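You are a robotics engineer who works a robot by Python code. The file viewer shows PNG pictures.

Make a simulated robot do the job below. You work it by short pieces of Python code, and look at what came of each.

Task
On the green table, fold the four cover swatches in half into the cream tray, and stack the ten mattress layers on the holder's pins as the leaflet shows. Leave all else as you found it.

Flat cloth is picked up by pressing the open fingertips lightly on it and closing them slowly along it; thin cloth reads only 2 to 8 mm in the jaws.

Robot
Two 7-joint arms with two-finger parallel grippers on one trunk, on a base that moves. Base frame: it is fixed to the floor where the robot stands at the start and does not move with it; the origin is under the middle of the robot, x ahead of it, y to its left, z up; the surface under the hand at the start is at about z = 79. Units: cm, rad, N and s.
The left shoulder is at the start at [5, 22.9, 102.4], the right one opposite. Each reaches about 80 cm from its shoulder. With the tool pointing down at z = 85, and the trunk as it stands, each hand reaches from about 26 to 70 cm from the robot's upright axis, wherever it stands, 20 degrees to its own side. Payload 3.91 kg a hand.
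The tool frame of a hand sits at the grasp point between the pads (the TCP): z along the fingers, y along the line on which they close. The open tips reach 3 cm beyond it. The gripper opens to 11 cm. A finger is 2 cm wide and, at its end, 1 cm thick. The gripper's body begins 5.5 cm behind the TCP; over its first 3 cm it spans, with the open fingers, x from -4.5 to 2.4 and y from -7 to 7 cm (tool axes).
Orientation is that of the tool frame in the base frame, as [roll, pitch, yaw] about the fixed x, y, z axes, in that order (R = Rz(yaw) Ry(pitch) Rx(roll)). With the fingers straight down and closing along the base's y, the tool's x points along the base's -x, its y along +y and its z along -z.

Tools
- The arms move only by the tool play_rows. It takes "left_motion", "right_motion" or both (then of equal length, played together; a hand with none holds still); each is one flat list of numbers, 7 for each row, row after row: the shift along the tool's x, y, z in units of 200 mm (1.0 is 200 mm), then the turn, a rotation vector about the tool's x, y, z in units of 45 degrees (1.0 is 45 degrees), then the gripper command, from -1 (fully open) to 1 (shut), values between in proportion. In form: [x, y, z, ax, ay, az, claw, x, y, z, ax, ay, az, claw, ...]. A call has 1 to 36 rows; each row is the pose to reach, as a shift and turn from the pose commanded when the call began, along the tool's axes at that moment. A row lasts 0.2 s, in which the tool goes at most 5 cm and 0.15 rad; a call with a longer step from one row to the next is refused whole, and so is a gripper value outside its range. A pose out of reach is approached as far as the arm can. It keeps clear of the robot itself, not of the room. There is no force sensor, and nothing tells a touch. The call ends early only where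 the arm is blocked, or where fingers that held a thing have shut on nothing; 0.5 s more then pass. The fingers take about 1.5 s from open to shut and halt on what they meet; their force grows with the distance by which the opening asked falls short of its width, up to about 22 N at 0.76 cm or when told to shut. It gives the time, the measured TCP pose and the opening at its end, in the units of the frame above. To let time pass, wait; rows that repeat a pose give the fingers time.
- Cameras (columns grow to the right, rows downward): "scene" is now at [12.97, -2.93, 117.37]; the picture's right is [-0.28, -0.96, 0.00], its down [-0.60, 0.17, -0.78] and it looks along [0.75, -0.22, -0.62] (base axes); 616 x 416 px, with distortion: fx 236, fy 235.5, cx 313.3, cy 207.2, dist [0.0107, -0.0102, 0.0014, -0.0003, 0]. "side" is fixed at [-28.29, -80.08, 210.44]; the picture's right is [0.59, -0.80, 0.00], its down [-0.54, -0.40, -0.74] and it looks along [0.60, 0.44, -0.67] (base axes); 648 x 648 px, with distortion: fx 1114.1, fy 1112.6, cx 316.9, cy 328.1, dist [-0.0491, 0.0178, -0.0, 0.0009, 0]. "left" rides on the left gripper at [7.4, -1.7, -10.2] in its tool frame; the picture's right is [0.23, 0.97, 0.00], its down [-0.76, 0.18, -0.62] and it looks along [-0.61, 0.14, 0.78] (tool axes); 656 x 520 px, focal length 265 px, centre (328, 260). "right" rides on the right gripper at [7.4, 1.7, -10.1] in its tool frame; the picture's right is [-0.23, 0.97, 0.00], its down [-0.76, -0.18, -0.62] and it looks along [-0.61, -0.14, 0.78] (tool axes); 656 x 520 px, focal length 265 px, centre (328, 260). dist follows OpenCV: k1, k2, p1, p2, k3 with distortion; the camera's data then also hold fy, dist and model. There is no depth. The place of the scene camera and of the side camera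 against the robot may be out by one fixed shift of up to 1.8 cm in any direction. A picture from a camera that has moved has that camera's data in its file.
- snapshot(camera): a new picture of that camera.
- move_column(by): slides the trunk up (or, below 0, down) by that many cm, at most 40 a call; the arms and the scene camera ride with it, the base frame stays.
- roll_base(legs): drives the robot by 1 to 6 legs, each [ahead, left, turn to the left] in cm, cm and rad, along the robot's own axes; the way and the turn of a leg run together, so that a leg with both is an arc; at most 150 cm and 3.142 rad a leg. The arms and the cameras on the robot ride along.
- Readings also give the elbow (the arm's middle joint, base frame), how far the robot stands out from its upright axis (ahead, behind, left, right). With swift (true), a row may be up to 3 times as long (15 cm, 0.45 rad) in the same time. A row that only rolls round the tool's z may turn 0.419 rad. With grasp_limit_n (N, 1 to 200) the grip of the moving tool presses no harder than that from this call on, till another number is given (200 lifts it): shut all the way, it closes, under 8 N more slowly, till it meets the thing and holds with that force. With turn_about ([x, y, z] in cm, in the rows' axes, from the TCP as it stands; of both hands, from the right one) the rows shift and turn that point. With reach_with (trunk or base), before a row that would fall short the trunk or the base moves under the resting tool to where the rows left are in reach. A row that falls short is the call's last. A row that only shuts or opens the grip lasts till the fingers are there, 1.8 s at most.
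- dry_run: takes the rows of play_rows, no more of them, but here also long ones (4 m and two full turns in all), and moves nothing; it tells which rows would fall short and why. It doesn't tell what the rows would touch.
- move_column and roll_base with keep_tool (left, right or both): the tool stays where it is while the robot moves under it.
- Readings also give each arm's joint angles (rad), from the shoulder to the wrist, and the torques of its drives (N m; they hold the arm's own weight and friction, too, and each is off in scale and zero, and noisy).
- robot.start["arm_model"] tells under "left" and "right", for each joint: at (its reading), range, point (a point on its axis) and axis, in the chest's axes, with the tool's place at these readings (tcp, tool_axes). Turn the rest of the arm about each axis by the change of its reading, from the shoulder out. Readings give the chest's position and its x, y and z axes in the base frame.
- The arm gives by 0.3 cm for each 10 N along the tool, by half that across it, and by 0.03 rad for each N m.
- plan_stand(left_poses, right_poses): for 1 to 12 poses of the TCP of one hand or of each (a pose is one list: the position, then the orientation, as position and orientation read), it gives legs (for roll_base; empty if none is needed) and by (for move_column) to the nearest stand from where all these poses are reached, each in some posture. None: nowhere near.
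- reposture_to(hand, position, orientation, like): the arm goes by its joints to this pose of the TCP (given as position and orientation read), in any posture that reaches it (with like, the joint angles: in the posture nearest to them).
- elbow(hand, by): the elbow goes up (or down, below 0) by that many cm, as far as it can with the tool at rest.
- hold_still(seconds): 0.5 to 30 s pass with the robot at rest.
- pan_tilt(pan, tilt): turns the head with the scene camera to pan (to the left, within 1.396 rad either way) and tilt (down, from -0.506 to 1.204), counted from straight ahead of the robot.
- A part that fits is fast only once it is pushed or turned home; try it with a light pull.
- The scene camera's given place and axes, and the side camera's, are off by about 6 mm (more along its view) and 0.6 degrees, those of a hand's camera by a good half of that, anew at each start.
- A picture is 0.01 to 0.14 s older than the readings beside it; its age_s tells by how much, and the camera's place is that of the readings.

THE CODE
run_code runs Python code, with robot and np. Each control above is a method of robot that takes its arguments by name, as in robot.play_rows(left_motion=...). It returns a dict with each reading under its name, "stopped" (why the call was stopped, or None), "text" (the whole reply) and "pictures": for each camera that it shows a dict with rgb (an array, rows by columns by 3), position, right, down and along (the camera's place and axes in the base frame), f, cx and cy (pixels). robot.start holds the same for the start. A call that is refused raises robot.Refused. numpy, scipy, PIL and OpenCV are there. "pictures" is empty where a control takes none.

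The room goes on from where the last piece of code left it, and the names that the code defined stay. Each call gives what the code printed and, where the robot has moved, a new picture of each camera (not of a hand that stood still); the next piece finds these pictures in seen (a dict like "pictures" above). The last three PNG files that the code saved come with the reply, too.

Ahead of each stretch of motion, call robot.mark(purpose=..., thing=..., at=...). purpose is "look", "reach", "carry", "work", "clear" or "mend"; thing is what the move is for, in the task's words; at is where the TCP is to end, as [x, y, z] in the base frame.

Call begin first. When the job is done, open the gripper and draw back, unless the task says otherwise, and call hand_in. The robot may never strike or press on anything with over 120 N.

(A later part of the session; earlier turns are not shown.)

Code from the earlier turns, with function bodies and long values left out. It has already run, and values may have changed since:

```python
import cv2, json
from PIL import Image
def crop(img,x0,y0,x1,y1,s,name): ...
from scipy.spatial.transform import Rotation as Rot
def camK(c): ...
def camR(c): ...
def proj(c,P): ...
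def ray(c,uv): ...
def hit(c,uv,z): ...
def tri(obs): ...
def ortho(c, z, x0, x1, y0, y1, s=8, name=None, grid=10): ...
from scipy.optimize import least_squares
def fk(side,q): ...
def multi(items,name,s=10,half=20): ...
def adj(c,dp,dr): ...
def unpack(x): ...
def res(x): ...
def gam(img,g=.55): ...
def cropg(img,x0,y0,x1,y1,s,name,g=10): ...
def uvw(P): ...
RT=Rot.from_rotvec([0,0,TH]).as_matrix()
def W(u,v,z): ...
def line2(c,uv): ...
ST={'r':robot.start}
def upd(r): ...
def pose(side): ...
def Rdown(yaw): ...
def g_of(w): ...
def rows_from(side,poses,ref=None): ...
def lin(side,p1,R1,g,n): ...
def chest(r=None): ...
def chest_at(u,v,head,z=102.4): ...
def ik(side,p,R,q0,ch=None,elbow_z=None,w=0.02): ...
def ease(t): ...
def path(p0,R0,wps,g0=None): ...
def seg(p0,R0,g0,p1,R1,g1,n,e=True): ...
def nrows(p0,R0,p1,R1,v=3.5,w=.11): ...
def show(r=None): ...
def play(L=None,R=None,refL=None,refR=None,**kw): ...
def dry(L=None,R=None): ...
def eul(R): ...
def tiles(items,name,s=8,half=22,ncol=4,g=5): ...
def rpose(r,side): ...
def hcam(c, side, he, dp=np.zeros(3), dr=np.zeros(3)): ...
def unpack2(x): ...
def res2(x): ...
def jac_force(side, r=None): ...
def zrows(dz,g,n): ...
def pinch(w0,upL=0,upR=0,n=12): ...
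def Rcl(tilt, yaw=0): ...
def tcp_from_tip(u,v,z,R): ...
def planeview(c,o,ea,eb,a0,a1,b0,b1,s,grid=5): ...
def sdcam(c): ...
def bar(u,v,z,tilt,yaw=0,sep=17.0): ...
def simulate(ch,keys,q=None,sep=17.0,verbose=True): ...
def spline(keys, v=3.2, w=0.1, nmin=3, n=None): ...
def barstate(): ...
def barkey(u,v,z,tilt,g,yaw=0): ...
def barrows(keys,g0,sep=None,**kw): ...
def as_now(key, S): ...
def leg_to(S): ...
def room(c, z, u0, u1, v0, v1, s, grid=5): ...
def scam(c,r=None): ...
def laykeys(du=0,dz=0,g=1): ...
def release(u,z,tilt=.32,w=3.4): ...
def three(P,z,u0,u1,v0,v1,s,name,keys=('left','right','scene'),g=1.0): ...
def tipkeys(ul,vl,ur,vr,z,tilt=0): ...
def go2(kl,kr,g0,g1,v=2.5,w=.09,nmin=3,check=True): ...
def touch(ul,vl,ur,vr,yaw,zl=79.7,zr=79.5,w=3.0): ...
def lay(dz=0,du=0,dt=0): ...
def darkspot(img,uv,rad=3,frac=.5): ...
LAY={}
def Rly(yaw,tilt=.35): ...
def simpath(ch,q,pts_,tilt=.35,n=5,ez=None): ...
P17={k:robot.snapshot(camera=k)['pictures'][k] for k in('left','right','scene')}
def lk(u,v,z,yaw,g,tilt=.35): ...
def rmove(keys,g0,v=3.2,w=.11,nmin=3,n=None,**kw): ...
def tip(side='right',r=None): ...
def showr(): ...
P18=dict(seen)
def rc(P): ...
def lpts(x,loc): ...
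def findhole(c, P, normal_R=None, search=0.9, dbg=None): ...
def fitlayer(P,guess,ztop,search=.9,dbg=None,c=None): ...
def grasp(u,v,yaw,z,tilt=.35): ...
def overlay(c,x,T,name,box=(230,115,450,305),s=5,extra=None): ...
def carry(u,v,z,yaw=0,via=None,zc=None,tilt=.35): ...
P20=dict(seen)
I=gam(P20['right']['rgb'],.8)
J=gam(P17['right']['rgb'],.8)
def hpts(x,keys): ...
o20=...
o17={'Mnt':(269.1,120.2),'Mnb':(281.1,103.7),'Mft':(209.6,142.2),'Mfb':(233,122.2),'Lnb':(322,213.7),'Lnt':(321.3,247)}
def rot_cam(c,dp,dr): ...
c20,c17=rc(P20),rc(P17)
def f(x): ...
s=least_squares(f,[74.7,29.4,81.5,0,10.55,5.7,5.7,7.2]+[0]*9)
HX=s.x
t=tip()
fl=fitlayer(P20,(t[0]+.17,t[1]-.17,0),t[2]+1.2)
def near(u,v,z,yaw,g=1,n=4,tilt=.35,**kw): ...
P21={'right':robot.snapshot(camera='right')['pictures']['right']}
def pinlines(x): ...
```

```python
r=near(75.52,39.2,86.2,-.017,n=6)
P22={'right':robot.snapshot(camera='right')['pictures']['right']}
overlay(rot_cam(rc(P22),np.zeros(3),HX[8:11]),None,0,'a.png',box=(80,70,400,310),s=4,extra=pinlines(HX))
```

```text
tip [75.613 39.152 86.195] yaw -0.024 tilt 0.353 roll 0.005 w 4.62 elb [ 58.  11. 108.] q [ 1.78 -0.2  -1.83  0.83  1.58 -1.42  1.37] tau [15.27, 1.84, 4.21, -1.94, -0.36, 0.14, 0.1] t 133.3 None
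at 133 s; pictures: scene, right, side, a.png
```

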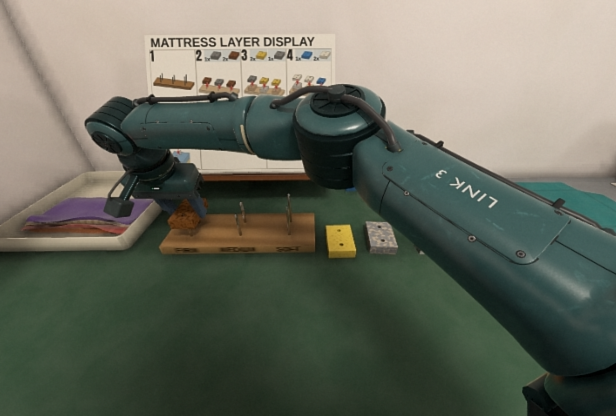

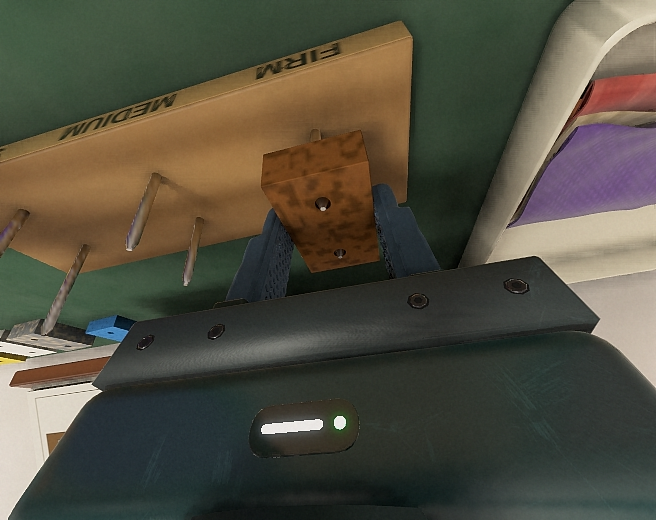

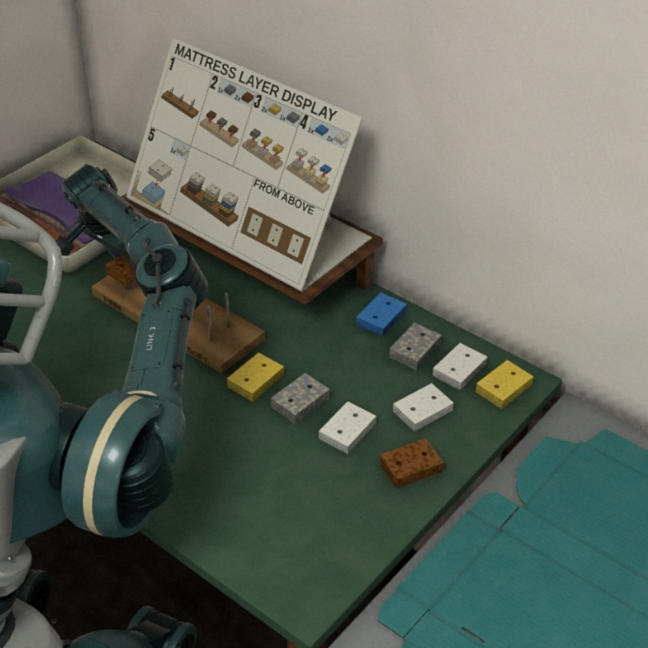

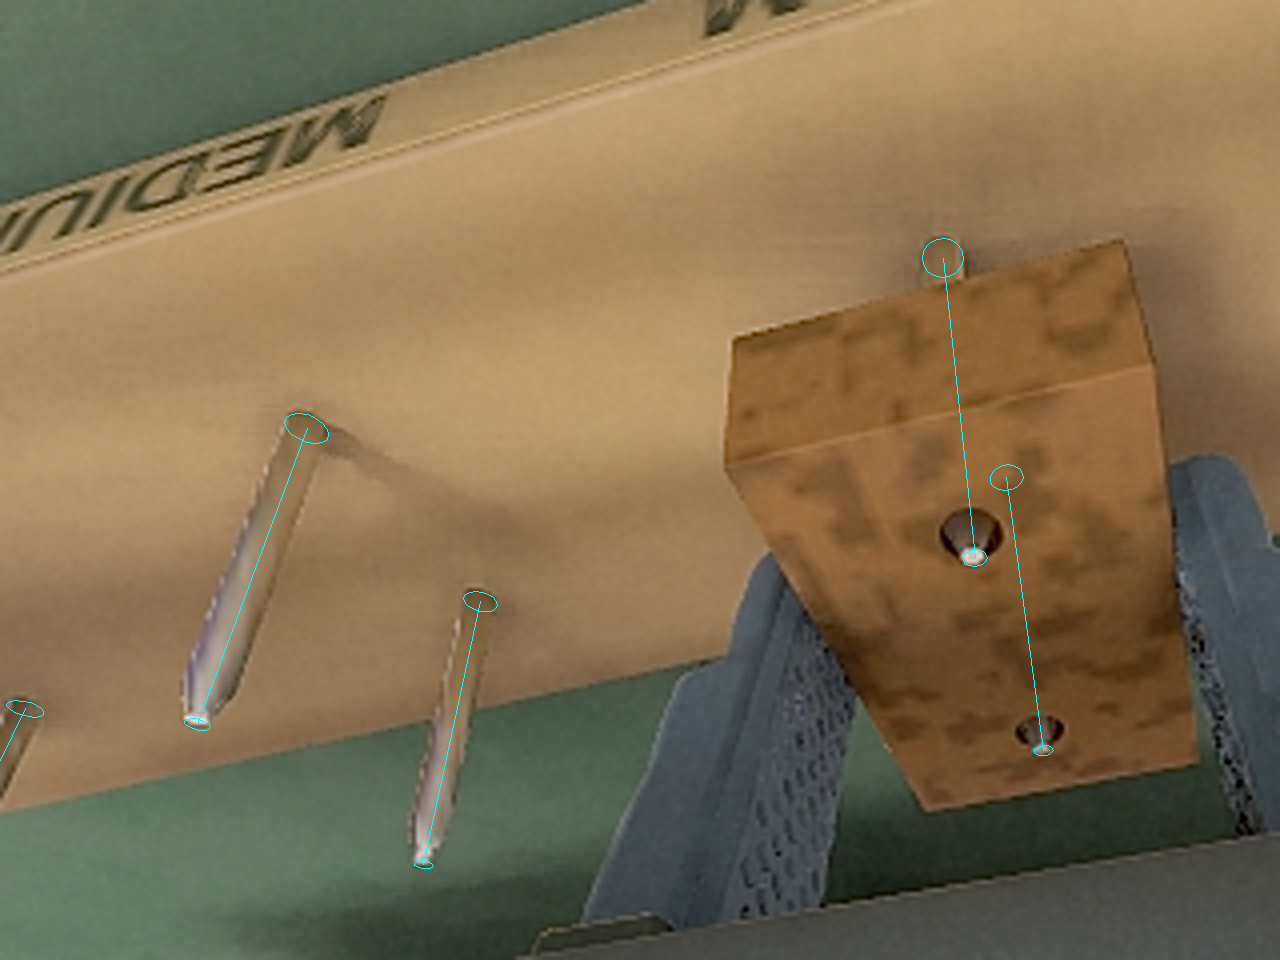

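```python
GO=g_of(7.3)
def yawnow():
    Rr=RT.T@pose('right')[1];return np.arctan2(-Rr[0,1],Rr[1,1])
def letgo():
    return upd(robot.play_rows(right_motion=[0,0,0,0,0,0,GO]))
def fetch(name,label,via=None,zh=85.0,zup=91.5,off=(0,0),g=None):
    t=tip();y0=yawnow();u,v,y=LAY[name];u+=off[0];v+=off[1];g=GO if g is None else g
    robot.mark(purpose='reach',thing=label,at=[float(x) for x in lk(u,v,80.2,y,0)[0]])
    keys=[lk(t[0]-.2,t[1],max(zup-2.5,t[2]+2),y0,GO)]
    if t[1]>24: keys+=[lk(t[0]-.5,t[1]-4,zup,y0,GO)]
    keys+=[lk(*x,GO) for x in (via or [(min(u,75),11,zup,y*.3)])]+[lk(u,v,zh,y,g)]
    r=rmove(keys,GO,v=3.2);showr();return r
r=near(75.55,39.2,83.0,-.02,n=4)
robot.mark(purpose='clear',thing='brown mattress layer',at=[float(x) for x in W(74.3,39.2,92)])
r=letgo();showr()
P23={'right':robot.snapshot(camera='right')['pictures']['right']};R23=ST['r']
Image.fromarray(P23['right']['rgb']).save('a.png')
print(fitlayer(P23,(75.7,39.05,0),84.17,search=.3))
r=fetch('grayN','grey mattress layer')
```

```text
tip [75.536 39.158 83.046] yaw -0.019 tilt 0.344 roll -0.004 w 4.59 elb [ 58.  11. 107.] q [ 1.72 -0.2  -1.84  0.82  1.55 -1.38  1.38] tau [14.74, -0.07, 4.61, -1.64, -0.03, 0.6, 0.11] t 134.5 None
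tip [75.451 39.255 82.986] yaw -0.019 tilt 0.344 roll -0.004 w 7.3 elb [ 58.  11. 107.] q [ 1.72 -0.21 -1.84  0.82  1.55 -1.38  1.38] tau [15.99, 2.2, 4.24, -1.37, -0.2, 0.08, 0.05] t 135.2 None
{'u': np.float64(75.45780332127761), 'v': np.float64(39.0438941728827), 'yaw': np.float64(-0.01754857424209825), 'sp': np.float64(4.380710239111154), 'free': array([75.507, 39.036, 84.131]), 'px': array([[320.717, 201.182],
       [337.807, 250.663]]), 'r': [np.float64(0.4273845411525022), np.float64(0.4292480940222532)], 'sc': [0.4419853687286377, 0.525071382522583]}
tip [72.193 -1.416 84.943] yaw -0.091 tilt 0.351 roll 0.007 w 7.3 elb [ 54. -29. 108.] q [ 2.02  1.18 -1.97  2.16  1.37 -1.42  1.39] tau [8.65, -2.94, 6.17, -1.08, -0.36, 0.07, 0.0] t 138.8 None
at 139 s; pictures: scene, right, side, a.png
```

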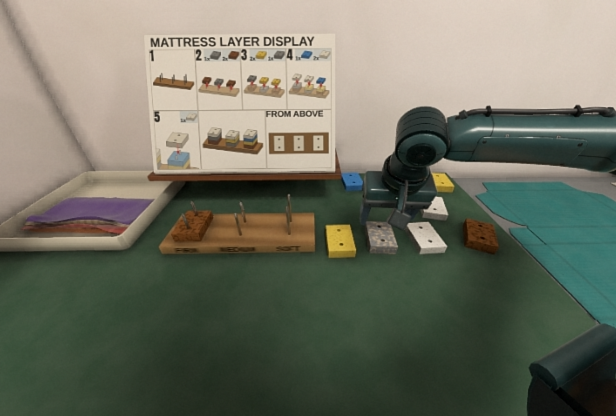

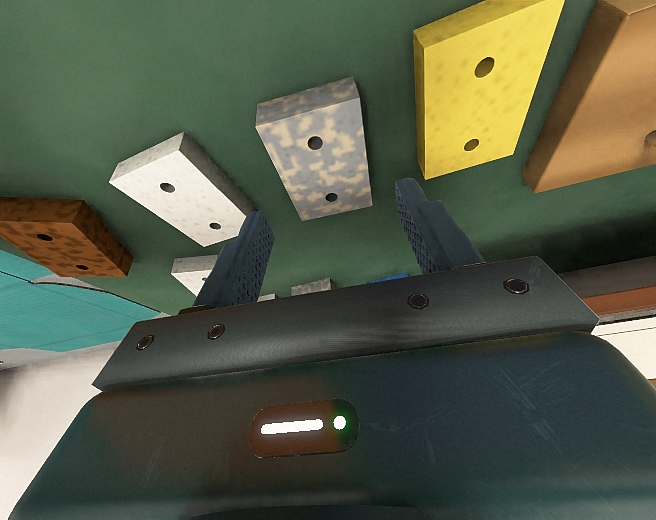

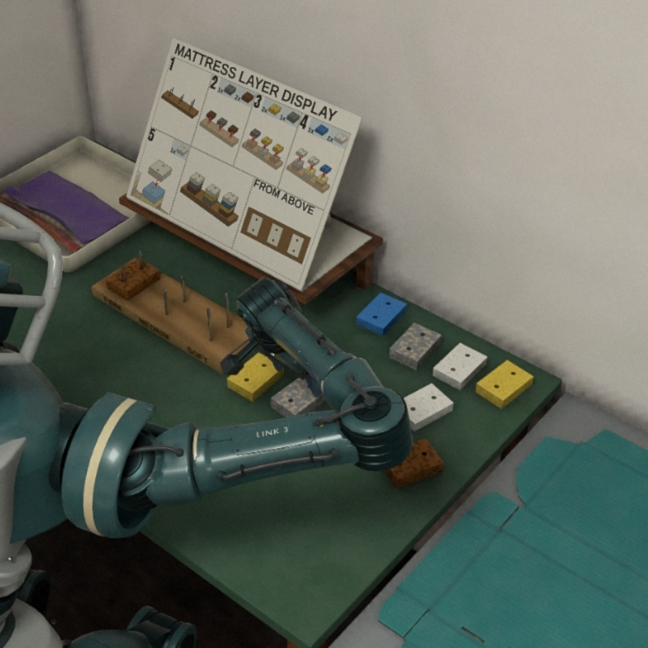

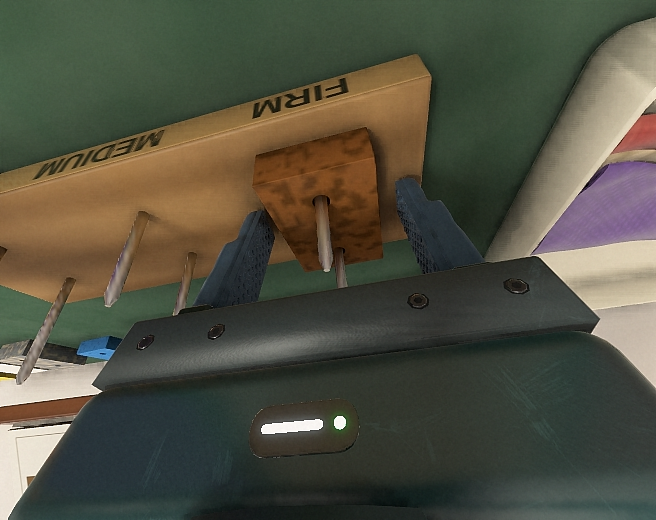

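```python
P24=dict(seen);R24=ST['r']
def edgefit(c,x0,T0,W0=2.76,freeT=True):
    # fit box edges to image gradients: u,v,ztop,yaw,T
    img=cv2.GaussianBlur(c['rgb'].astype(np.float32),(0,0),.7)
    x=np.r_[x0,T0];cp=uvw(c['position'])
    def segs(x):
        T=x[4];cs=[(-4,-W0),(-4,W0),(4,W0),(4,-W0)];S_=[((*cs[i],0),(*cs[(i+1)%4],0)) for i in range(4)]
        S_.append(((*cs[0],-T),(*cs[1],-T)))
        loc=[np.array(a)+(np.array(b)-np.array(a))*t for a,b in S_ for t in np.linspace(.1,.9,14)]
        loc2=[np.array(a)+(np.array(b)-np.array(a))*(t+.01) for a,b in S_ for t in np.linspace(.1,.9,14)]
        return proj(c,lpts(x,loc)),proj(c,lpts(x,loc2))
    for rng in (5,3,1.5):
        p,p2=segs(x);d=p2-p;n=np.c_[-d[:,1],d[:,0]];n/=np.linalg.norm(n,axis=1,keepdims=True)
        o=np.arange(-rng,rng+.01,.25);X=(p[:,None,:]+o[None,:,None]*n[:,None,:]).astype(np.float32)
        pr=cv2.remap(img,X[...,0],X[...,1],cv2.INTER_CUBIC);gr=np.linalg.norm(np.gradient(pr,axis=1),axis=2)
        tg=p+o[gr.argmax(1)][:,None]*n
        s=least_squares(lambda y:((segs(y)[0]-tg)*n).sum(1),x,loss='cauchy',f_scale=.4);x=s.x
    return x,np.median(np.abs(s.fun))
c=rc(P24)
for n,z,T in (('grayN',81.2,2.0),('yellowN',81.0,1.8),('whiteN',80.9,1.7)):
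    fl=fitlayer(P24,LAY[n],z);x,e=edgefit(c,[*fl['free'],fl['yaw']],T);print(n,fl['free'],round(fl['yaw'],3),x,e,'bottom',x[2]-x[4])
    if n=='grayN': XG=x
c=rc(P18)
for n,z,T in (('brownM',81.5,2.2),('whiteM',81.0,1.7)):
    fl=fitlayer(P18,LAY[n],z);x,e=edgefit(c,[*fl['free'],fl['yaw']],T);print(n,fl['free'],round(fl['yaw'],3),x,e,'bottom',x[2]-x[4])
overlay(rc(P24),XG,XG[4],'a.png',box=(230,60,400,240))
```

```text
grayN [72.251 -1.655 81.536] -0.083 [72.247 -1.657 81.534 -0.084  2.188] 0.056088565075932156 bottom 79.34613923376926
yellowN [71.537  7.386 81.334] 0.006 [71.496  7.357 81.386  0.006  1.976] 0.19667334123089253 bottom 79.41011918089762
whiteN [ 72.119 -11.491  81.099] 0.065 [ 72.08  -11.45   81.132   0.062   1.77 ] 0.1906788259740808 bottom 79.36226685605104
brownM [83.931 -8.405 81.468] -0.081 [83.923 -8.408 81.464 -0.083  2.191] 0.15314629109388359 bottom 79.27346174481966
whiteM [ 83.226 -18.386  81.048] -0.271 [ 83.201 -18.354  81.091  -0.27    1.774] 0.038072022278621484 bottom 79.3166555743556
at 139 s; pictures: a.png
```

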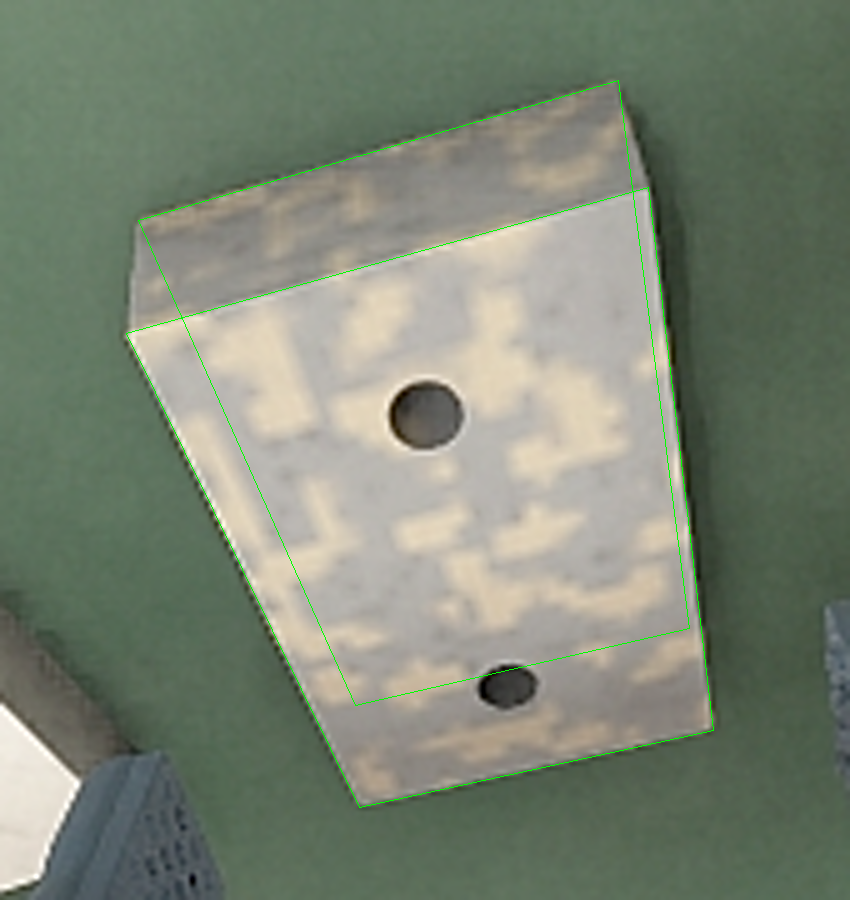

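```python
GH=g_of(5.1)
def grasp(u,v,yaw,z,tilt=.35,g0=None):
    g0=GO if g0 is None else g0
    p,R=pose('right');t=tip()
    pa=spline([(p,R,g0),lk(u,v,z+2.8,yaw,g0,tilt),lk(u,v,z,yaw,g0,tilt)],v=1.4,nmin=4)
    r=play(None,pa);showr()
    r=upd(robot.play_rows(right_motion=[0,0,0,0,0,0,GH],grasp_limit_n=4));showr()
    return r
def snap(): return {'right':robot.snapshot(camera='right')['pictures']['right']}
def inhand(T,dz):
    # layer centre against the fingertips; dz: top above the tips
    P=snap();t=tip();y=yawnow();fl=fitlayer(P,(t[0]+.1,t[1]-.1,y),t[2]+dz,search=.7)
    print('in hand',(np.array([fl['u'],fl['v']])-t[:2]).round(2),'free',(fl['free']-t).round(2),'yaw %.3f'%(fl['yaw']-y),'px',fl['px'].round(1).ravel())
    return P,np.array([fl['u'],fl['v']])-t[:2],fl['yaw']-y
r=grasp(72.25,-1.62,-.084,80.2)
DZ=81.535-tip()[2];_,o,dy=inhand(2.2,DZ)
```

```text
tip [72.22  -1.624 80.194] yaw -0.091 tilt 0.352 roll -0.003 w 7.3 elb [ 54. -28. 106.] q [ 1.91  1.18 -2.02  2.16  1.25 -1.33  1.44] tau [8.86, -2.84, 5.88, -0.13, -0.28, 0.09, 0.04] t 139.9 None
tip [72.21  -1.601 80.264] yaw -0.087 tilt 0.352 roll -0.003 w 5.18 elb [ 54. -29. 106.] q [ 1.91  1.18 -2.01  2.16  1.25 -1.34  1.44] tau [9.09, -2.34, 6.18, -0.59, -0.28, 0.04, 0.0] t 142.2 None
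in hand [ 0.11 -0.16] free [ 0.07 -0.15  1.3 ] yaw 0.001 px [322.4 204.2 339.2 252.7]
at 142 s; pictures: scene, right, side
```

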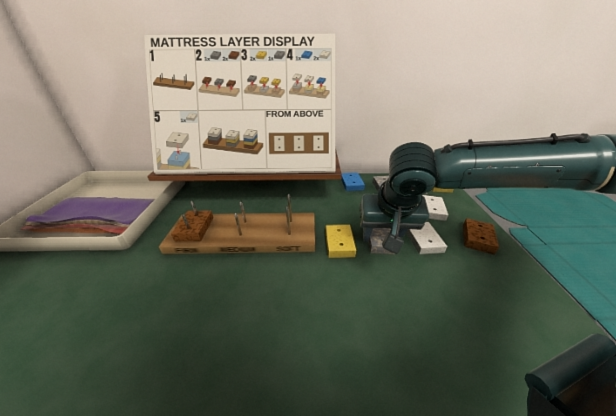

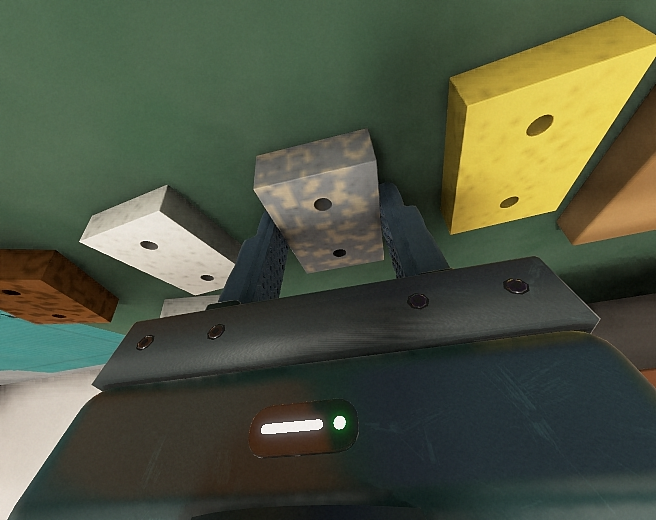

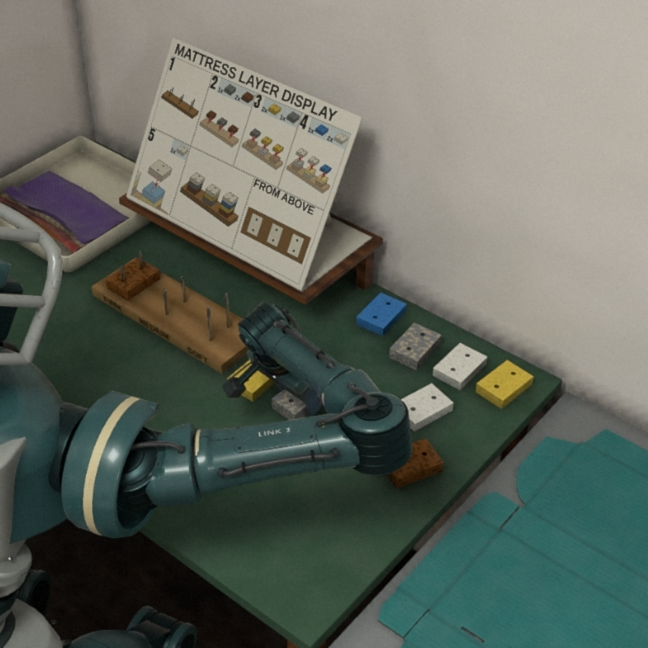

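```python
def carry(u,v,z,yaw=-.018,via=None,zc=92,tilt=.35):
    t=tip();y0=yawnow()
    keys=[lk(t[0]-.1,t[1],t[2]+3.2,y0,GH,tilt)]
    keys+=[lk(*x,GH,tilt) for x in (via or [(min(t[0],75.5),max(t[1]+3,8),zc-.8,(y0+yaw*2)/3)])]
    if v>24 and z<zc: keys+=[lk(u,v-4.5,zc-.2,yaw,GH,tilt)]
    keys+=[lk(u,v,z,yaw,GH,tilt)]
    r=rmove(keys,GH,v=3.0);showr();return r
MASK=np.zeros((520,656),np.uint8)
cv2.fillPoly(MASK,[np.array([(0,520),(90,385),(130,315),(205,300),(230,240),(250,205),(248,150),(372,122),(384,178),(420,205),(455,262),(540,250),(604,318),(656,370),(656,520)])],1)
STACK={'L':2.2,'M':0,'R':0}
PLATE=[5.45,15.9,2.2]
def holderfit(P,x0,dbg=None,freeplate=False,mask=MASK,rngs=(6,3,1.5)):
    c0=rc(P);img=cv2.GaussianBlur(c0['rgb'].astype(np.float32),(0,0),.7);cp=np.array(c0['position'])
    def model(x):
        c=rot_cam(c0,np.zeros(3),np.r_[x[4:6],0]);hx=np.r_[x[:4],HX[4:8]];a,b,h=x[6:9];A=[];Bq=[]
        cs=[(-a,-b),(-a,b),(a,b),(a,-b)]
        S_=[((*cs[i],0),(*cs[(i+1)%4],0),n) for i,n in zip(range(4),(40,14,40,14))]+[((*cs[0],-h),(*cs[1],-h),20)]
        for p,q,n in S_:
            t=np.linspace(.05,.95,n)[:,None];loc=np.array(p)+(np.array(q)-np.array(p))*t
            A.append(lpts(hx,loc));Bq.append(lpts(hx,loc+(np.array(q)-np.array(p))*.005))
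        for k in 'LMR':
            for m in 'nf':
                b_,t_=hpts(hx,[k+m+'b',k+m+'t']);e=np.cross([0,0,1],b_-cp);e/=np.linalg.norm(e);H=t_[2]-b_[2]
                if STACK[k]+1.5>H: continue
                for sg in (-1,1):
                    pp=np.array([b_+sg*.3*e+[0,0,z] for z in np.linspace(STACK[k]+.4,H-.8,7)]);A.append(pp);Bq.append(pp+[0,0,.05])
        A=np.vstack(A);return proj(c,A),proj(c,np.vstack(Bq)),c,hx,A
    x=np.r_[x0[:4],HX[8:10],PLATE];xp=x.copy();sg=np.r_[[2,2,2,.01],.004,.004,[.3]*3 if freeplate else [.001]*3]
    for rng in rngs:
        p,p2,c,hx,A=model(x);d=p2-p;n=np.c_[-d[:,1],d[:,0]];n/=np.linalg.norm(n,axis=1,keepdims=True)
        m=mask.copy()
        for k,b in zip('LMR',(HX[4],0,-HX[4])):
            if STACK[k]>0:
                cn=proj(c,lpts(hx,[(i*4.1,b+j*2.85,z) for i in(-1,1) for j in(-1,1) for z in(0,STACK[k]+.05)]))
                cv2.fillConvexPoly(m,cv2.convexHull(np.clip(cn,-3000,3000).astype(np.int32)),1)
        ok=(p[:,0]>8)&(p[:,0]<648)&(p[:,1]>8)&(p[:,1]<512);pi=np.clip(p.round().astype(int),0,[655,519]);ok&=m[pi[:,1],pi[:,0]]==0
        o=np.arange(-rng,rng+.01,.25);X=(p[:,None,:]+o[None,:,None]*n[:,None,:]).astype(np.float32)
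        pr=cv2.remap(img,X[...,0],X[...,1],cv2.INTER_CUBIC);gr=np.linalg.norm(np.gradient(pr,axis=1),axis=2)
        j=gr.argmax(1);tg=p+o[j][:,None]*n;ok&=(gr.max(1)>1.2)&(j>0)&(j<len(o)-1)
        def f(y):
            e=((model(y)[0]-tg)*n).sum(1)[ok]/.5;return np.r_[np.sign(e)*np.sqrt(np.log1p(e*e)),(y-xp)/sg]
        s=least_squares(f,x);x=s.x
    p,p2,c,hx,A=model(x);e=((p-tg)*n).sum(1)[ok]
    if dbg:
        box=(60,10,600,330);S_=2.4;im=cv2.resize(gam(c0['rgb'],.7)[box[1]:box[3],box[0]:box[2]],None,fx=S_,fy=S_,interpolation=cv2.INTER_CUBIC)
        px=lambda q:((q-box[:2]+.5)*S_).round().astype(np.int32)
        for q in px(p[ok]): cv2.circle(im,tuple(int(v) for v in q),1,(0,255,0),-1)
        for sgm in pinlines(hx): cv2.polylines(im,[px(proj(c,np.array(sgm)))],False,(0,255,255),1)
        Image.fromarray(im).save(dbg)
    return x,hx,ok.sum(),np.median(np.abs(e))
STACK['L']=0
for P in (P20,P21,P22):
    x,hx,n,e=holderfit(P,HX,freeplate=True);print(x,n,e)
STACK['L']=2.2
robot.mark(purpose='carry',thing='grey mattress layer to the middle pins',at=[float(x) for x in W(74.2,28.8,85.6)])
r=carry(75.2,28.85,89.9)
P25=snap();x,hx,n,e=holderfit(P25,HX,dbg='a.png');print(x,n,e)
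```

```text
[75.462 28.573 81.878 -0.017  0.003  0.005  5.405 15.933  2.258] 158 0.22554480516392011
[75.44  28.574 81.816 -0.016  0.005  0.006  5.396 15.951  2.288] 134 0.19261601337560408
[75.442 28.593 81.817 -0.015  0.005  0.006  5.399 15.928  2.221] 117 0.21283229982805538
tip [75.203 28.831 89.821] yaw -0.021 tilt 0.349 roll -0.004 w 5.15 elb [ 62.  -0. 112.] q [ 1.92  0.18 -1.81  1.35  1.59 -1.45  1.49] tau [14.68, 1.57, 5.76, -1.86, -0.34, 0.1, 0.08] t 145.3 None
[75.314 28.528 81.789 -0.015  0.003  0.     5.45  15.9    2.2  ] 112 0.2638406147471656
at 145 s; pictures: scene, right, side, a.png
```

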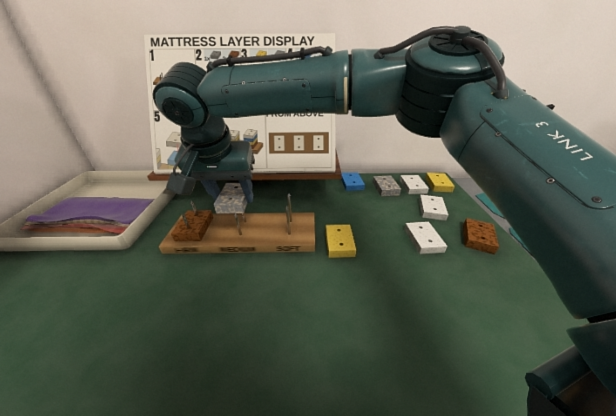

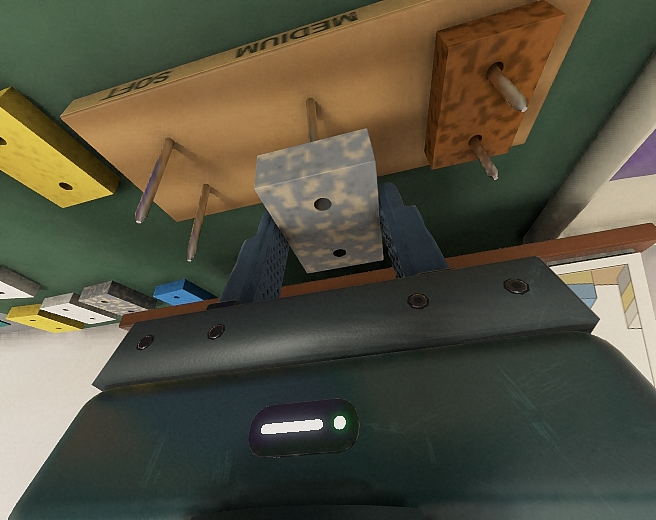

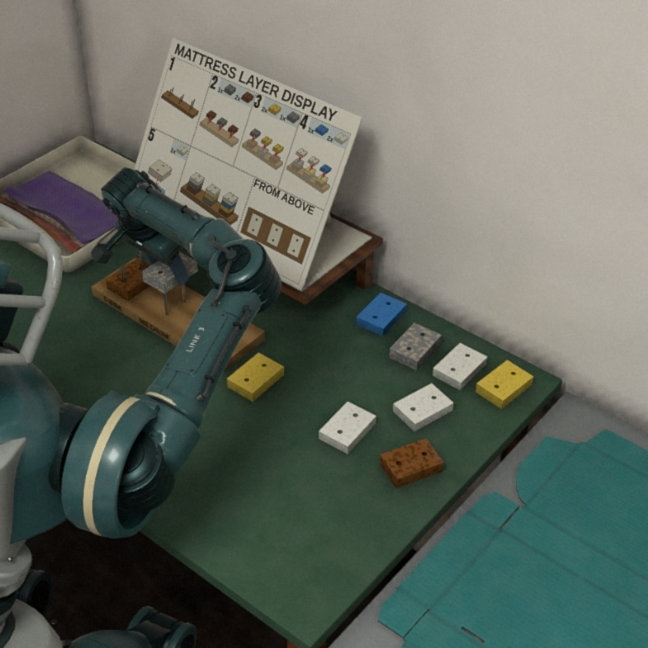

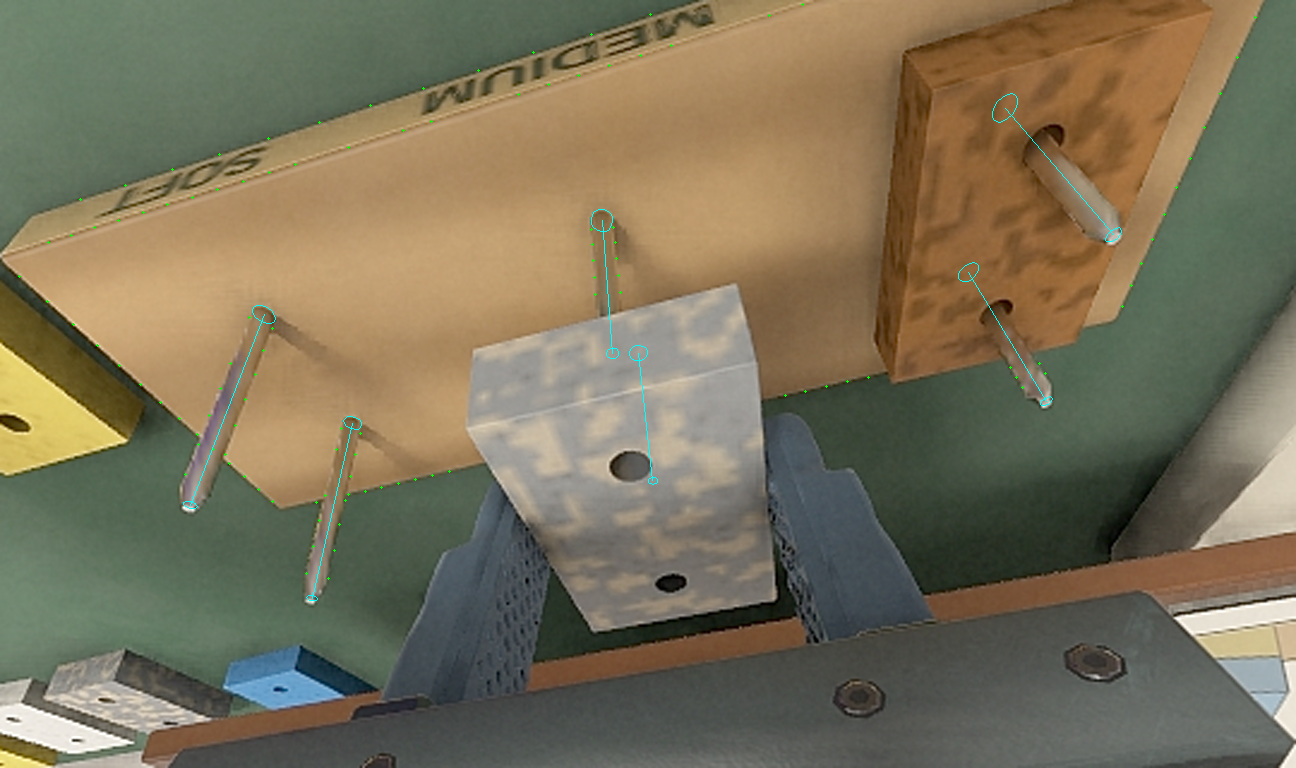

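```python
PLATE[:]=[5.4,15.93,2.25]
PINH={'L':5.9,'M':5.72,'R':7.42}
def layershift(Pa,Pb):
    # shift of the held layer's outline between two pictures, in px
    out=[]
    for (u,v) in ((268,170),(366,148),(312,262),(372,250)):
        a=cv2.cvtColor(Pa['right']['rgb'],cv2.COLOR_RGB2GRAY).astype(np.float32);b=cv2.cvtColor(Pb['right']['rgb'],cv2.COLOR_RGB2GRAY).astype(np.float32)
        m=cv2.matchTemplate(b[v-22:v+23,u-22:u+23],a[v-14:v+15,u-14:u+15],cv2.TM_CCOEFF_NORMED);iy,ix=np.unravel_index(m.argmax(),m.shape);out.append((int(ix)-8,int(iy)-8,round(float(m.max()),2)))
    return out
def thread(k,T,DZ,P=None,dbg=None):
    P=P or snap();x,hx,n,e=holderfit(P,HX,dbg=dbg);print('holder',x[:6],n,round(e,2))
    t=tip();y=yawnow();fl=fitlayer(P,(t[0]+.1,t[1]-.15,y),t[2]+DZ,search=.6)
    o=np.array([fl['u'],fl['v']])-t[:2];dy=fl['yaw']-y;print('in hand',o,'free',fl['free']-t,'dyaw %.3f'%dy,fl['px'].round(1).ravel())
    cpin=uvw(hpts(hx,[k+'nb',k+'fb']).mean(0));tg=cpin[:2]-o;yw=hx[3]-np.clip(dy,-.02,.02)
    zb=T-DZ;ztip=cpin[2]+PINH[k]+zb;zseat=cpin[2]+STACK[k]+zb
    print('target',tg,'yaw %.3f'%yw,'z touch %.2f seat %.2f'%(ztip,zseat))
    assert n>50 and e<.5 and np.linalg.norm(tg-t[:2])<1.2 and abs(fl['sp']-4.4)<.15 and t[2]>ztip+.5
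    zin=max(ztip-1.3,zseat+.15);p,R=pose('right')
    a=lk(*tg,ztip+.45,yw,GH);b=lk(*tg,zin,yw,GH)
    r=play(None,seg(p,R,GH,a[0],a[1],GH,3)+seg(a[0],a[1],GH,b[0],b[1],GH,4,e=False));showr()
    Pb=snap();sh=layershift(P,Pb);print('shift',sh)
    return dict(k=k,T=T,tg=tg,yw=yw,zseat=zseat,sh=sh,P=Pb)
def seat(J,label):
    t=tip()
    if t[2]-J['zseat']>.08: near(*J['tg'],J['zseat'],J['yw'],g=GH,n=max(2,int((t[2]-J['zseat'])/.9)+1))
    robot.mark(purpose='clear',thing=label,at=[float(x) for x in lk(*J['tg'],91,0,0)[0]])
    letgo();STACK[J['k']]+=J['T'];P=snap();Image.fromarray(P['right']['rgb']).save('seated.png');return P
J=thread('M',2.2,1.29,P25)
```

```text
holder [75.315 28.534 81.758 -0.016  0.004  0.002] 104 0.2
in hand [ 0.067 -0.139] free [ 0.114 -0.146  1.253] dyaw 0.005 [322.3 204.  339.2 252.5]
target [75.248 28.673] yaw -0.021 z touch 88.39 seat 82.67
tip [75.261 28.686 87.071] yaw -0.020 tilt 0.349 roll 0.003 w 5.15 elb [ 62.  -1. 112.] q [ 1.88  0.19 -1.85  1.38  1.56 -1.39  1.52] tau [14.89, 1.85, 6.14, -1.94, -0.23, 0.02, 0.02] t 147.1 None
shift [(1, -1, 0.85), (0, 0, 0.98), (0, 1, 0.95), (0, 1, 0.93)]
at 147 s; pictures: scene, right, side
```

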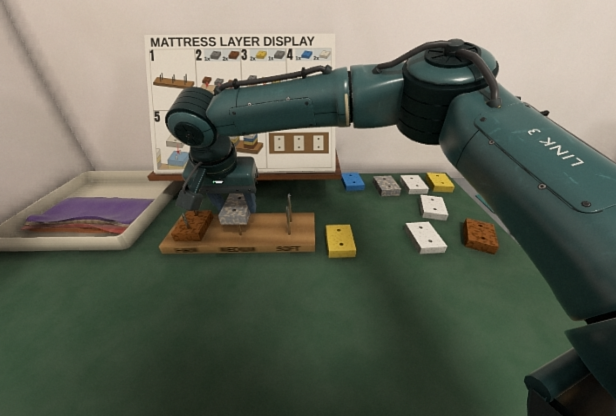

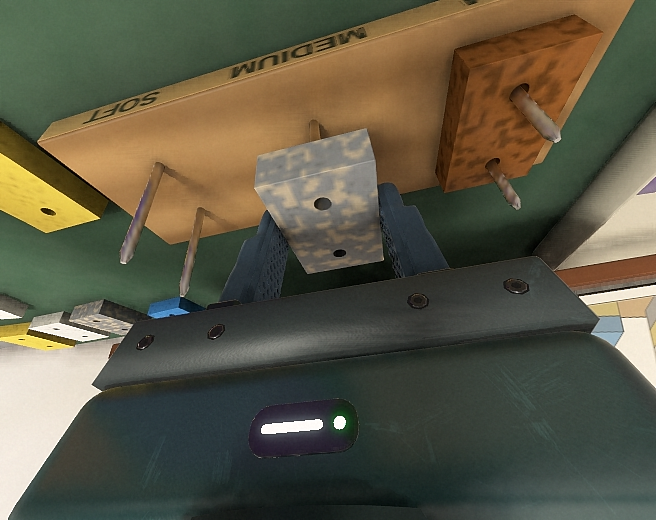

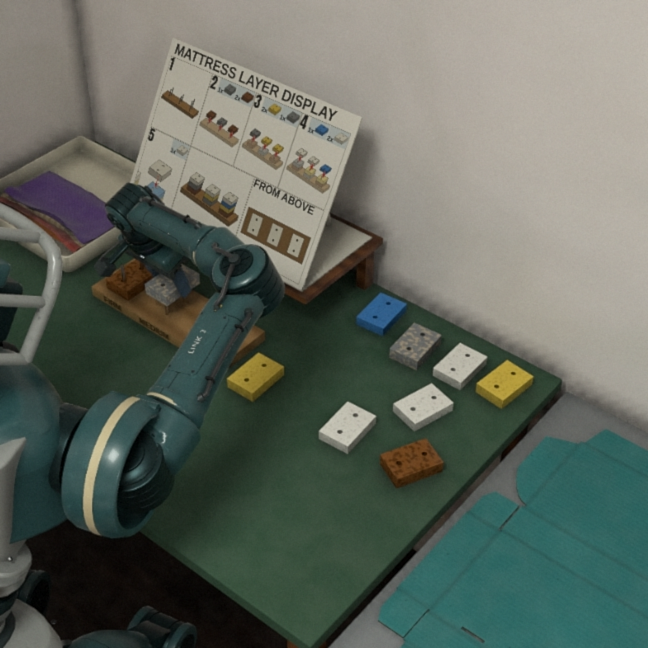

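```python
seat(J,'grey mattress layer')
r=fetch('brownN','brown mattress layer',via=[(74,12,91.5,-.1)])
def measure(name,ztop,T,dbg=None,search=.9):
    P=snap();fl=fitlayer(P,LAY[name],ztop,search=search);x,e=edgefit(rc(P),[*fl['free'],fl['yaw']],T)
    print(name,'holes',fl['free'],round(fl['yaw'],3),'edges',x,round(e,2),'bottom %.2f'%(x[2]-x[4]))
    if dbg: overlay(rc(P),x,x[4],dbg,box=(220,50,420,250),s=3)
    return x,fl
x,fl=measure('brownN',81.5,2.2,'a.png')
```

```text
tip [75.262 28.668 82.651] yaw -0.018 tilt 0.349 roll 0.003 w 5.15 elb [ 63.  -0. 109.] q [ 1.81  0.19 -1.88  1.4   1.5  -1.34  1.56] tau [15.37, 1.45, 5.94, -1.76, -0.4, 0.1, 0.1] t 148.6 None
tip [ 71.994 -23.432  85.033] yaw -0.456 tilt 0.351 roll 0.003 w 7.34 elb [ 40. -36. 100.] q [ 2.08  1.74 -1.92  2.04  1.26 -1.58  1.07] tau [4.74, -6.61, 6.71, -0.31, -0.13, 0.02, 0.01] t 153.4 None
brownN holes [ 71.907 -23.555  81.361] -0.454 edges [ 71.899 -23.552  81.35   -0.454   2.226] 0.19 bottom 79.12
at 153 s; pictures: scene, right, side, seated.png, a.png
```

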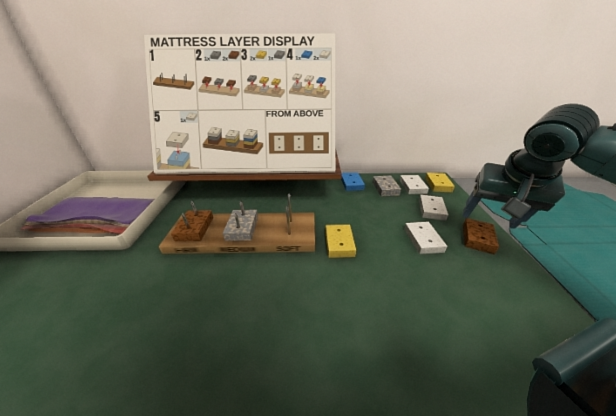

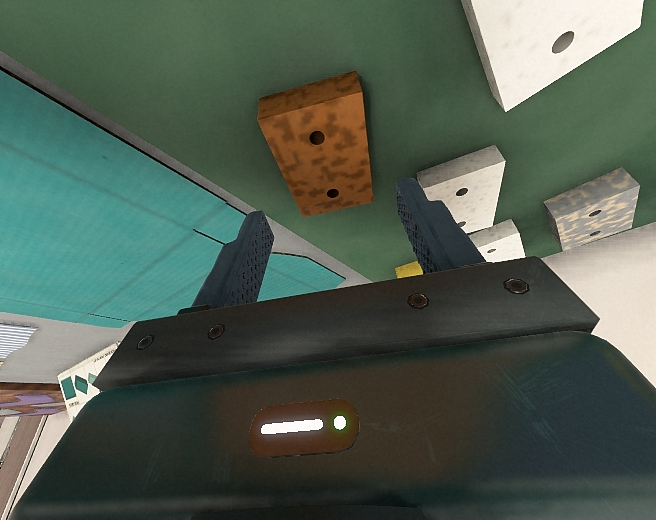

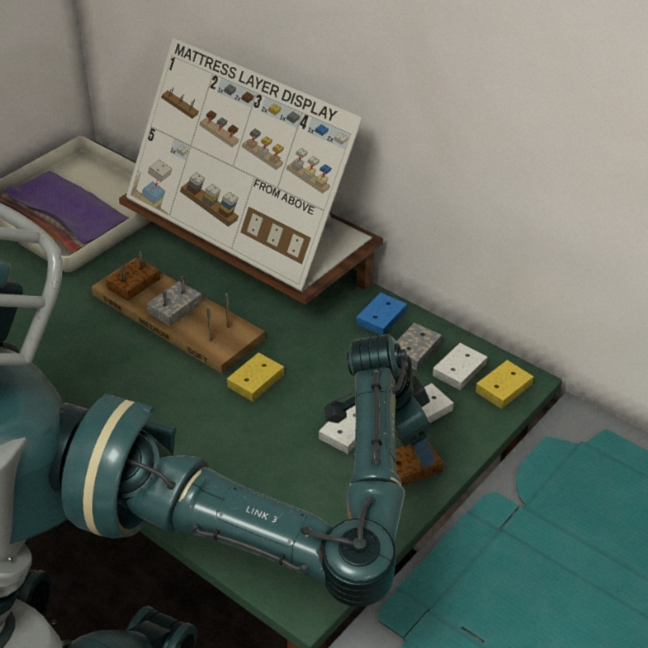

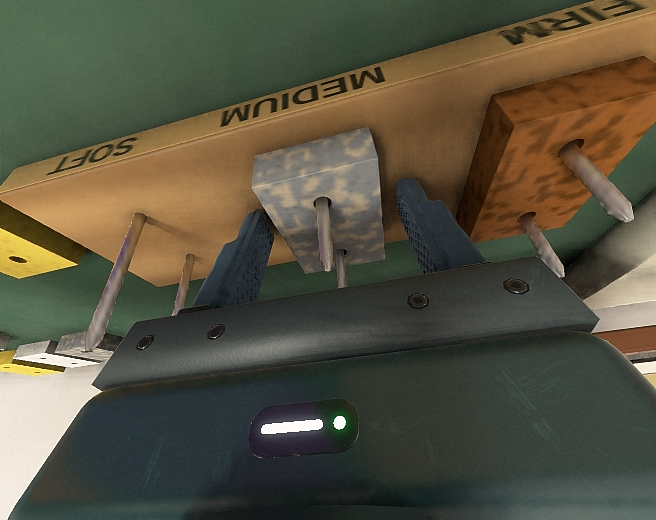

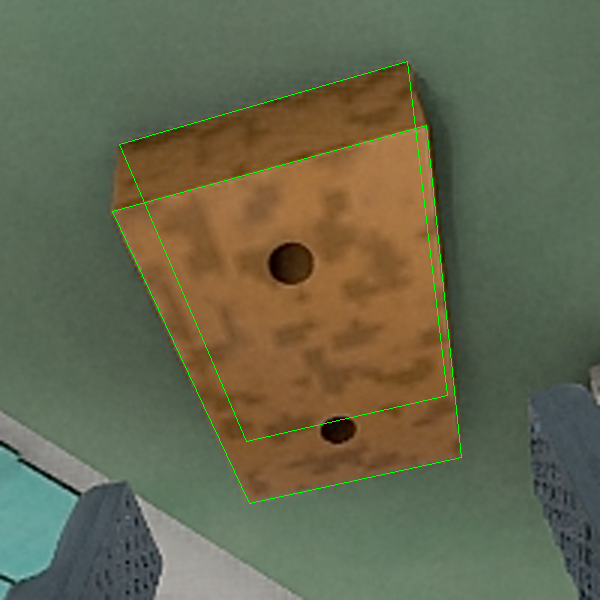

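```python
def pick(x,T,h=.88):
    zb=x[2]-T;y=x[3];grasp(x[0]-.05*np.sin(y),x[1]+.05*np.cos(y),y,zb+h);DZ=x[2]-tip()[2];inhand(T,DZ);return DZ
DZ=pick(x,2.2)
robot.mark(purpose='carry',thing='brown mattress layer to the right pins',at=[float(v) for v in W(74,18.2,85.4)])
r=carry(74.95,18.2,91.5,via=[(73.5,4,91,-.15)])
J=thread('R',2.2,DZ,dbg='a.png')
```

```text
tip [ 71.945 -23.455  79.963] yaw -0.456 tilt 0.351 roll 0.003 w 7.34 elb [ 40. -36. 100.] q [ 2.07  1.76 -2.07  2.05  1.18 -1.44  1.1 ] tau [3.87, -5.86, 6.23, 0.31, -0.32, 0.17, 0.03] t 154.5 None
tip [ 71.918 -23.436  80.033] yaw -0.457 tilt 0.351 roll -0.001 w 5.15 elb [ 40. -36. 100.] q [ 2.07  1.76 -2.07  2.05  1.18 -1.44  1.1 ] tau [4.13, -5.65, 6.15, 0.57, -0.22, 0.11, 0.07] t 156.9 stopped in row 1 (right hand): the held thing left the tool; the commanded pose is now the measured one
in hand [-0.   -0.24] free [ 0.   -0.24  1.31] yaw 0.002 px [322.4 204.7 339.2 253.2]
tip [74.898 18.086 91.448] yaw -0.018 tilt 0.346 roll 0.004 w 5.14 elb [ 61. -11. 114.] q [ 2.    0.53 -1.83  1.7   1.59 -1.46  1.48] tau [13.79, 0.53, 6.59, -1.86, -0.32, -0.01, -0.01] t 161.0 None
holder [75.662 28.412 81.117 -0.01   0.006  0.001] 32 0.25
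in hand [ 0.115 -0.144] free [ 0.141 -0.148  1.297] dyaw 0.004 [322.2 204.5 339.1 253.2]
target [75.444 18.062] yaw -0.014 z touch 89.42 seat 82.00
Traceback (most recent call last):
  File "code69", line 7, in <module>
    J=thread('R',2.2,DZ,dbg='a.png')
  File "code67", line 18, in thread
    assert n>50 and e<.5 and np.linalg.norm(tg-t[:2])<1.2 and abs(fl['sp']-4.4)<.15 and t[2]>ztip+.5
           ^^^^^^^^^^^^^^^^^^^^^^^^^^^^^^^^^^^^^^^^^^^^^^^^^^^^^^^^^^^^^^^^^^^^^^^^^^^^^^^^^^^^^^^^^
AssertionError
at 161 s; pictures: scene, right, side, a.png
```

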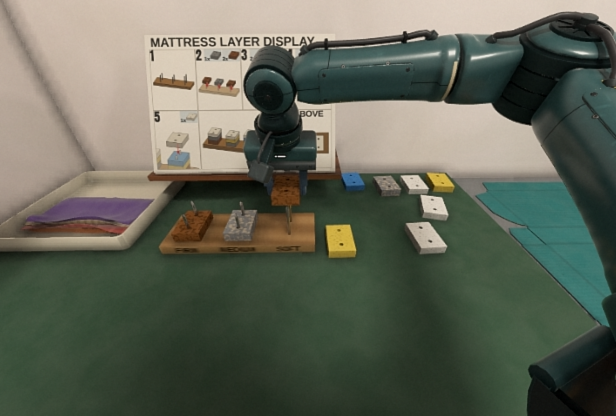

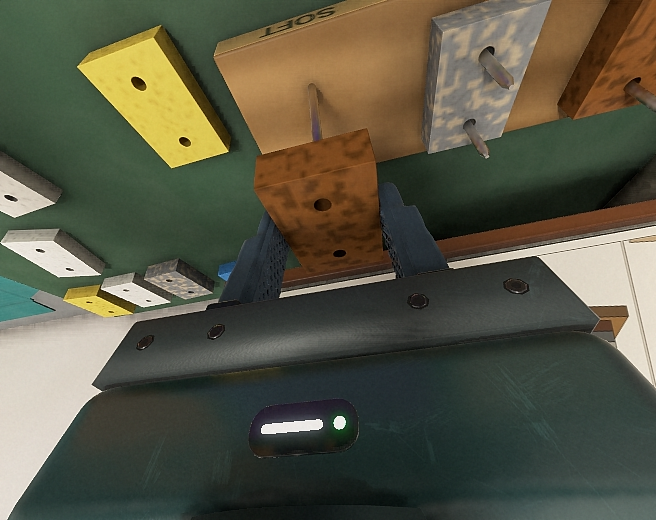

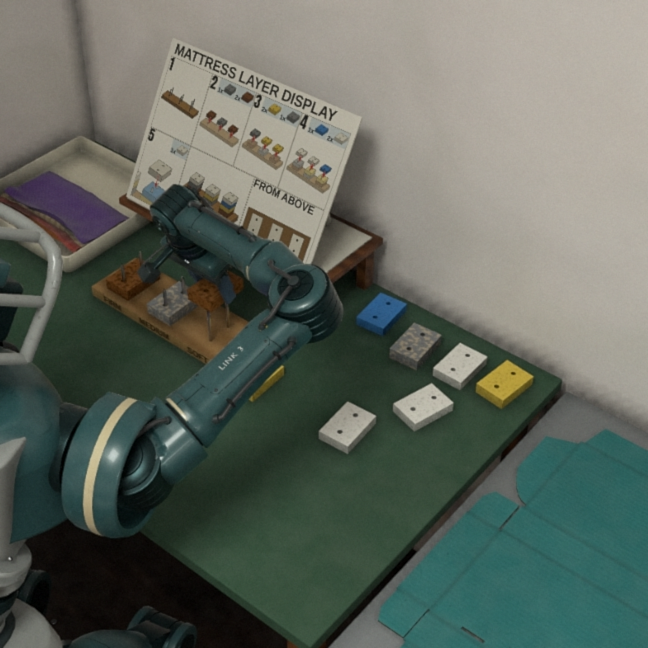

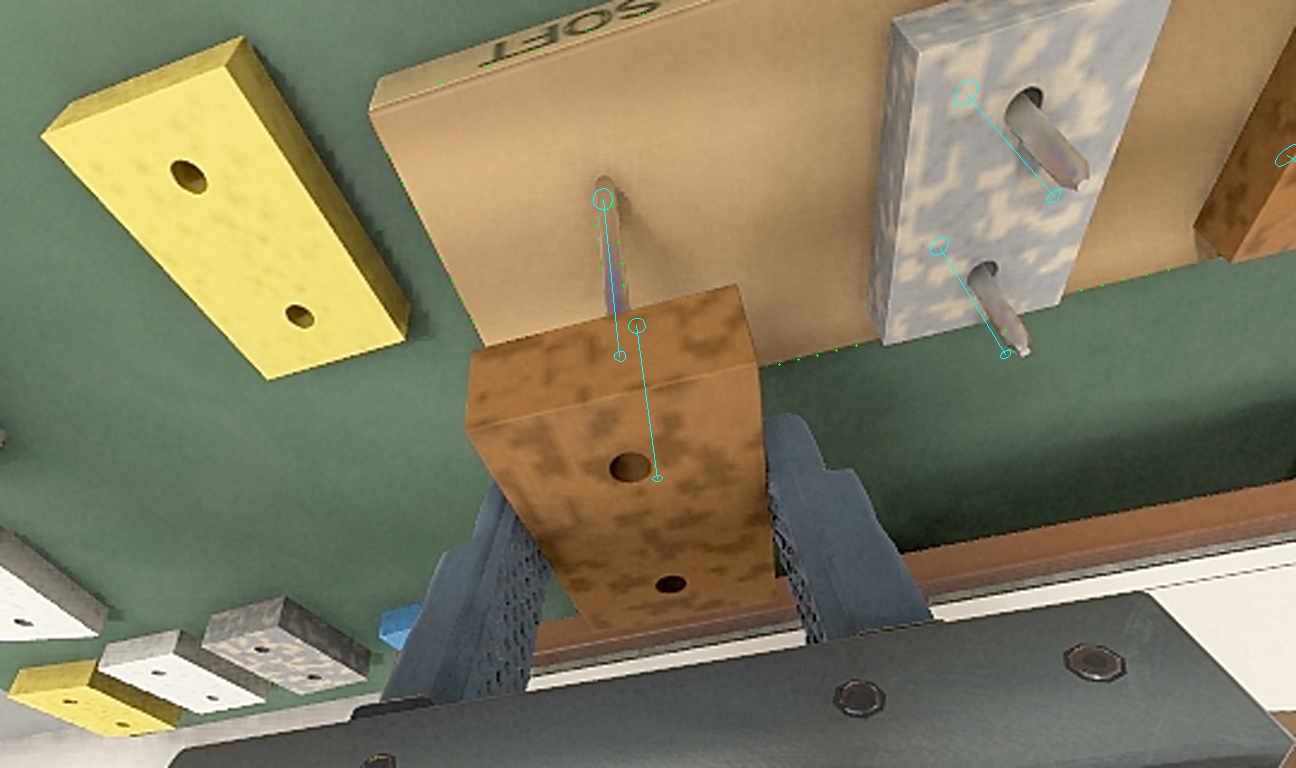

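```python
P26=snap()
HG={'L':np.array([75.45,28.58,81.85,-.016]),'M':np.array([75.31,28.53,81.76,-.016]),'R':np.array([75.15,28.5,81.68,-.016])}
def holderbest(P,k,dbg=None):
    best=None
    for d in ((0,0),(.15,0),(-.15,0),(0,.15),(0,-.15)):
        x0=HG[k]+np.r_[d,0,0];o=holderfit(P,x0,rngs=(3,2,1.5,1.5))
        sc_=o[2]*(1-o[3])
        if best is None or sc_>best[0]: best=(sc_,o)
    o=holderfit(P,best[1][0],dbg=dbg,rngs=(1.5,1.5));return o
o=holderbest(P26,'R','a.png');print(o[0],o[2:])
```

```text
[74.947 28.598 81.806 -0.02   0.005  0.004  5.4   15.93   2.25 ] (np.int64(36), np.float64(0.14532665243790877))
at 161 s; pictures: a.png
```

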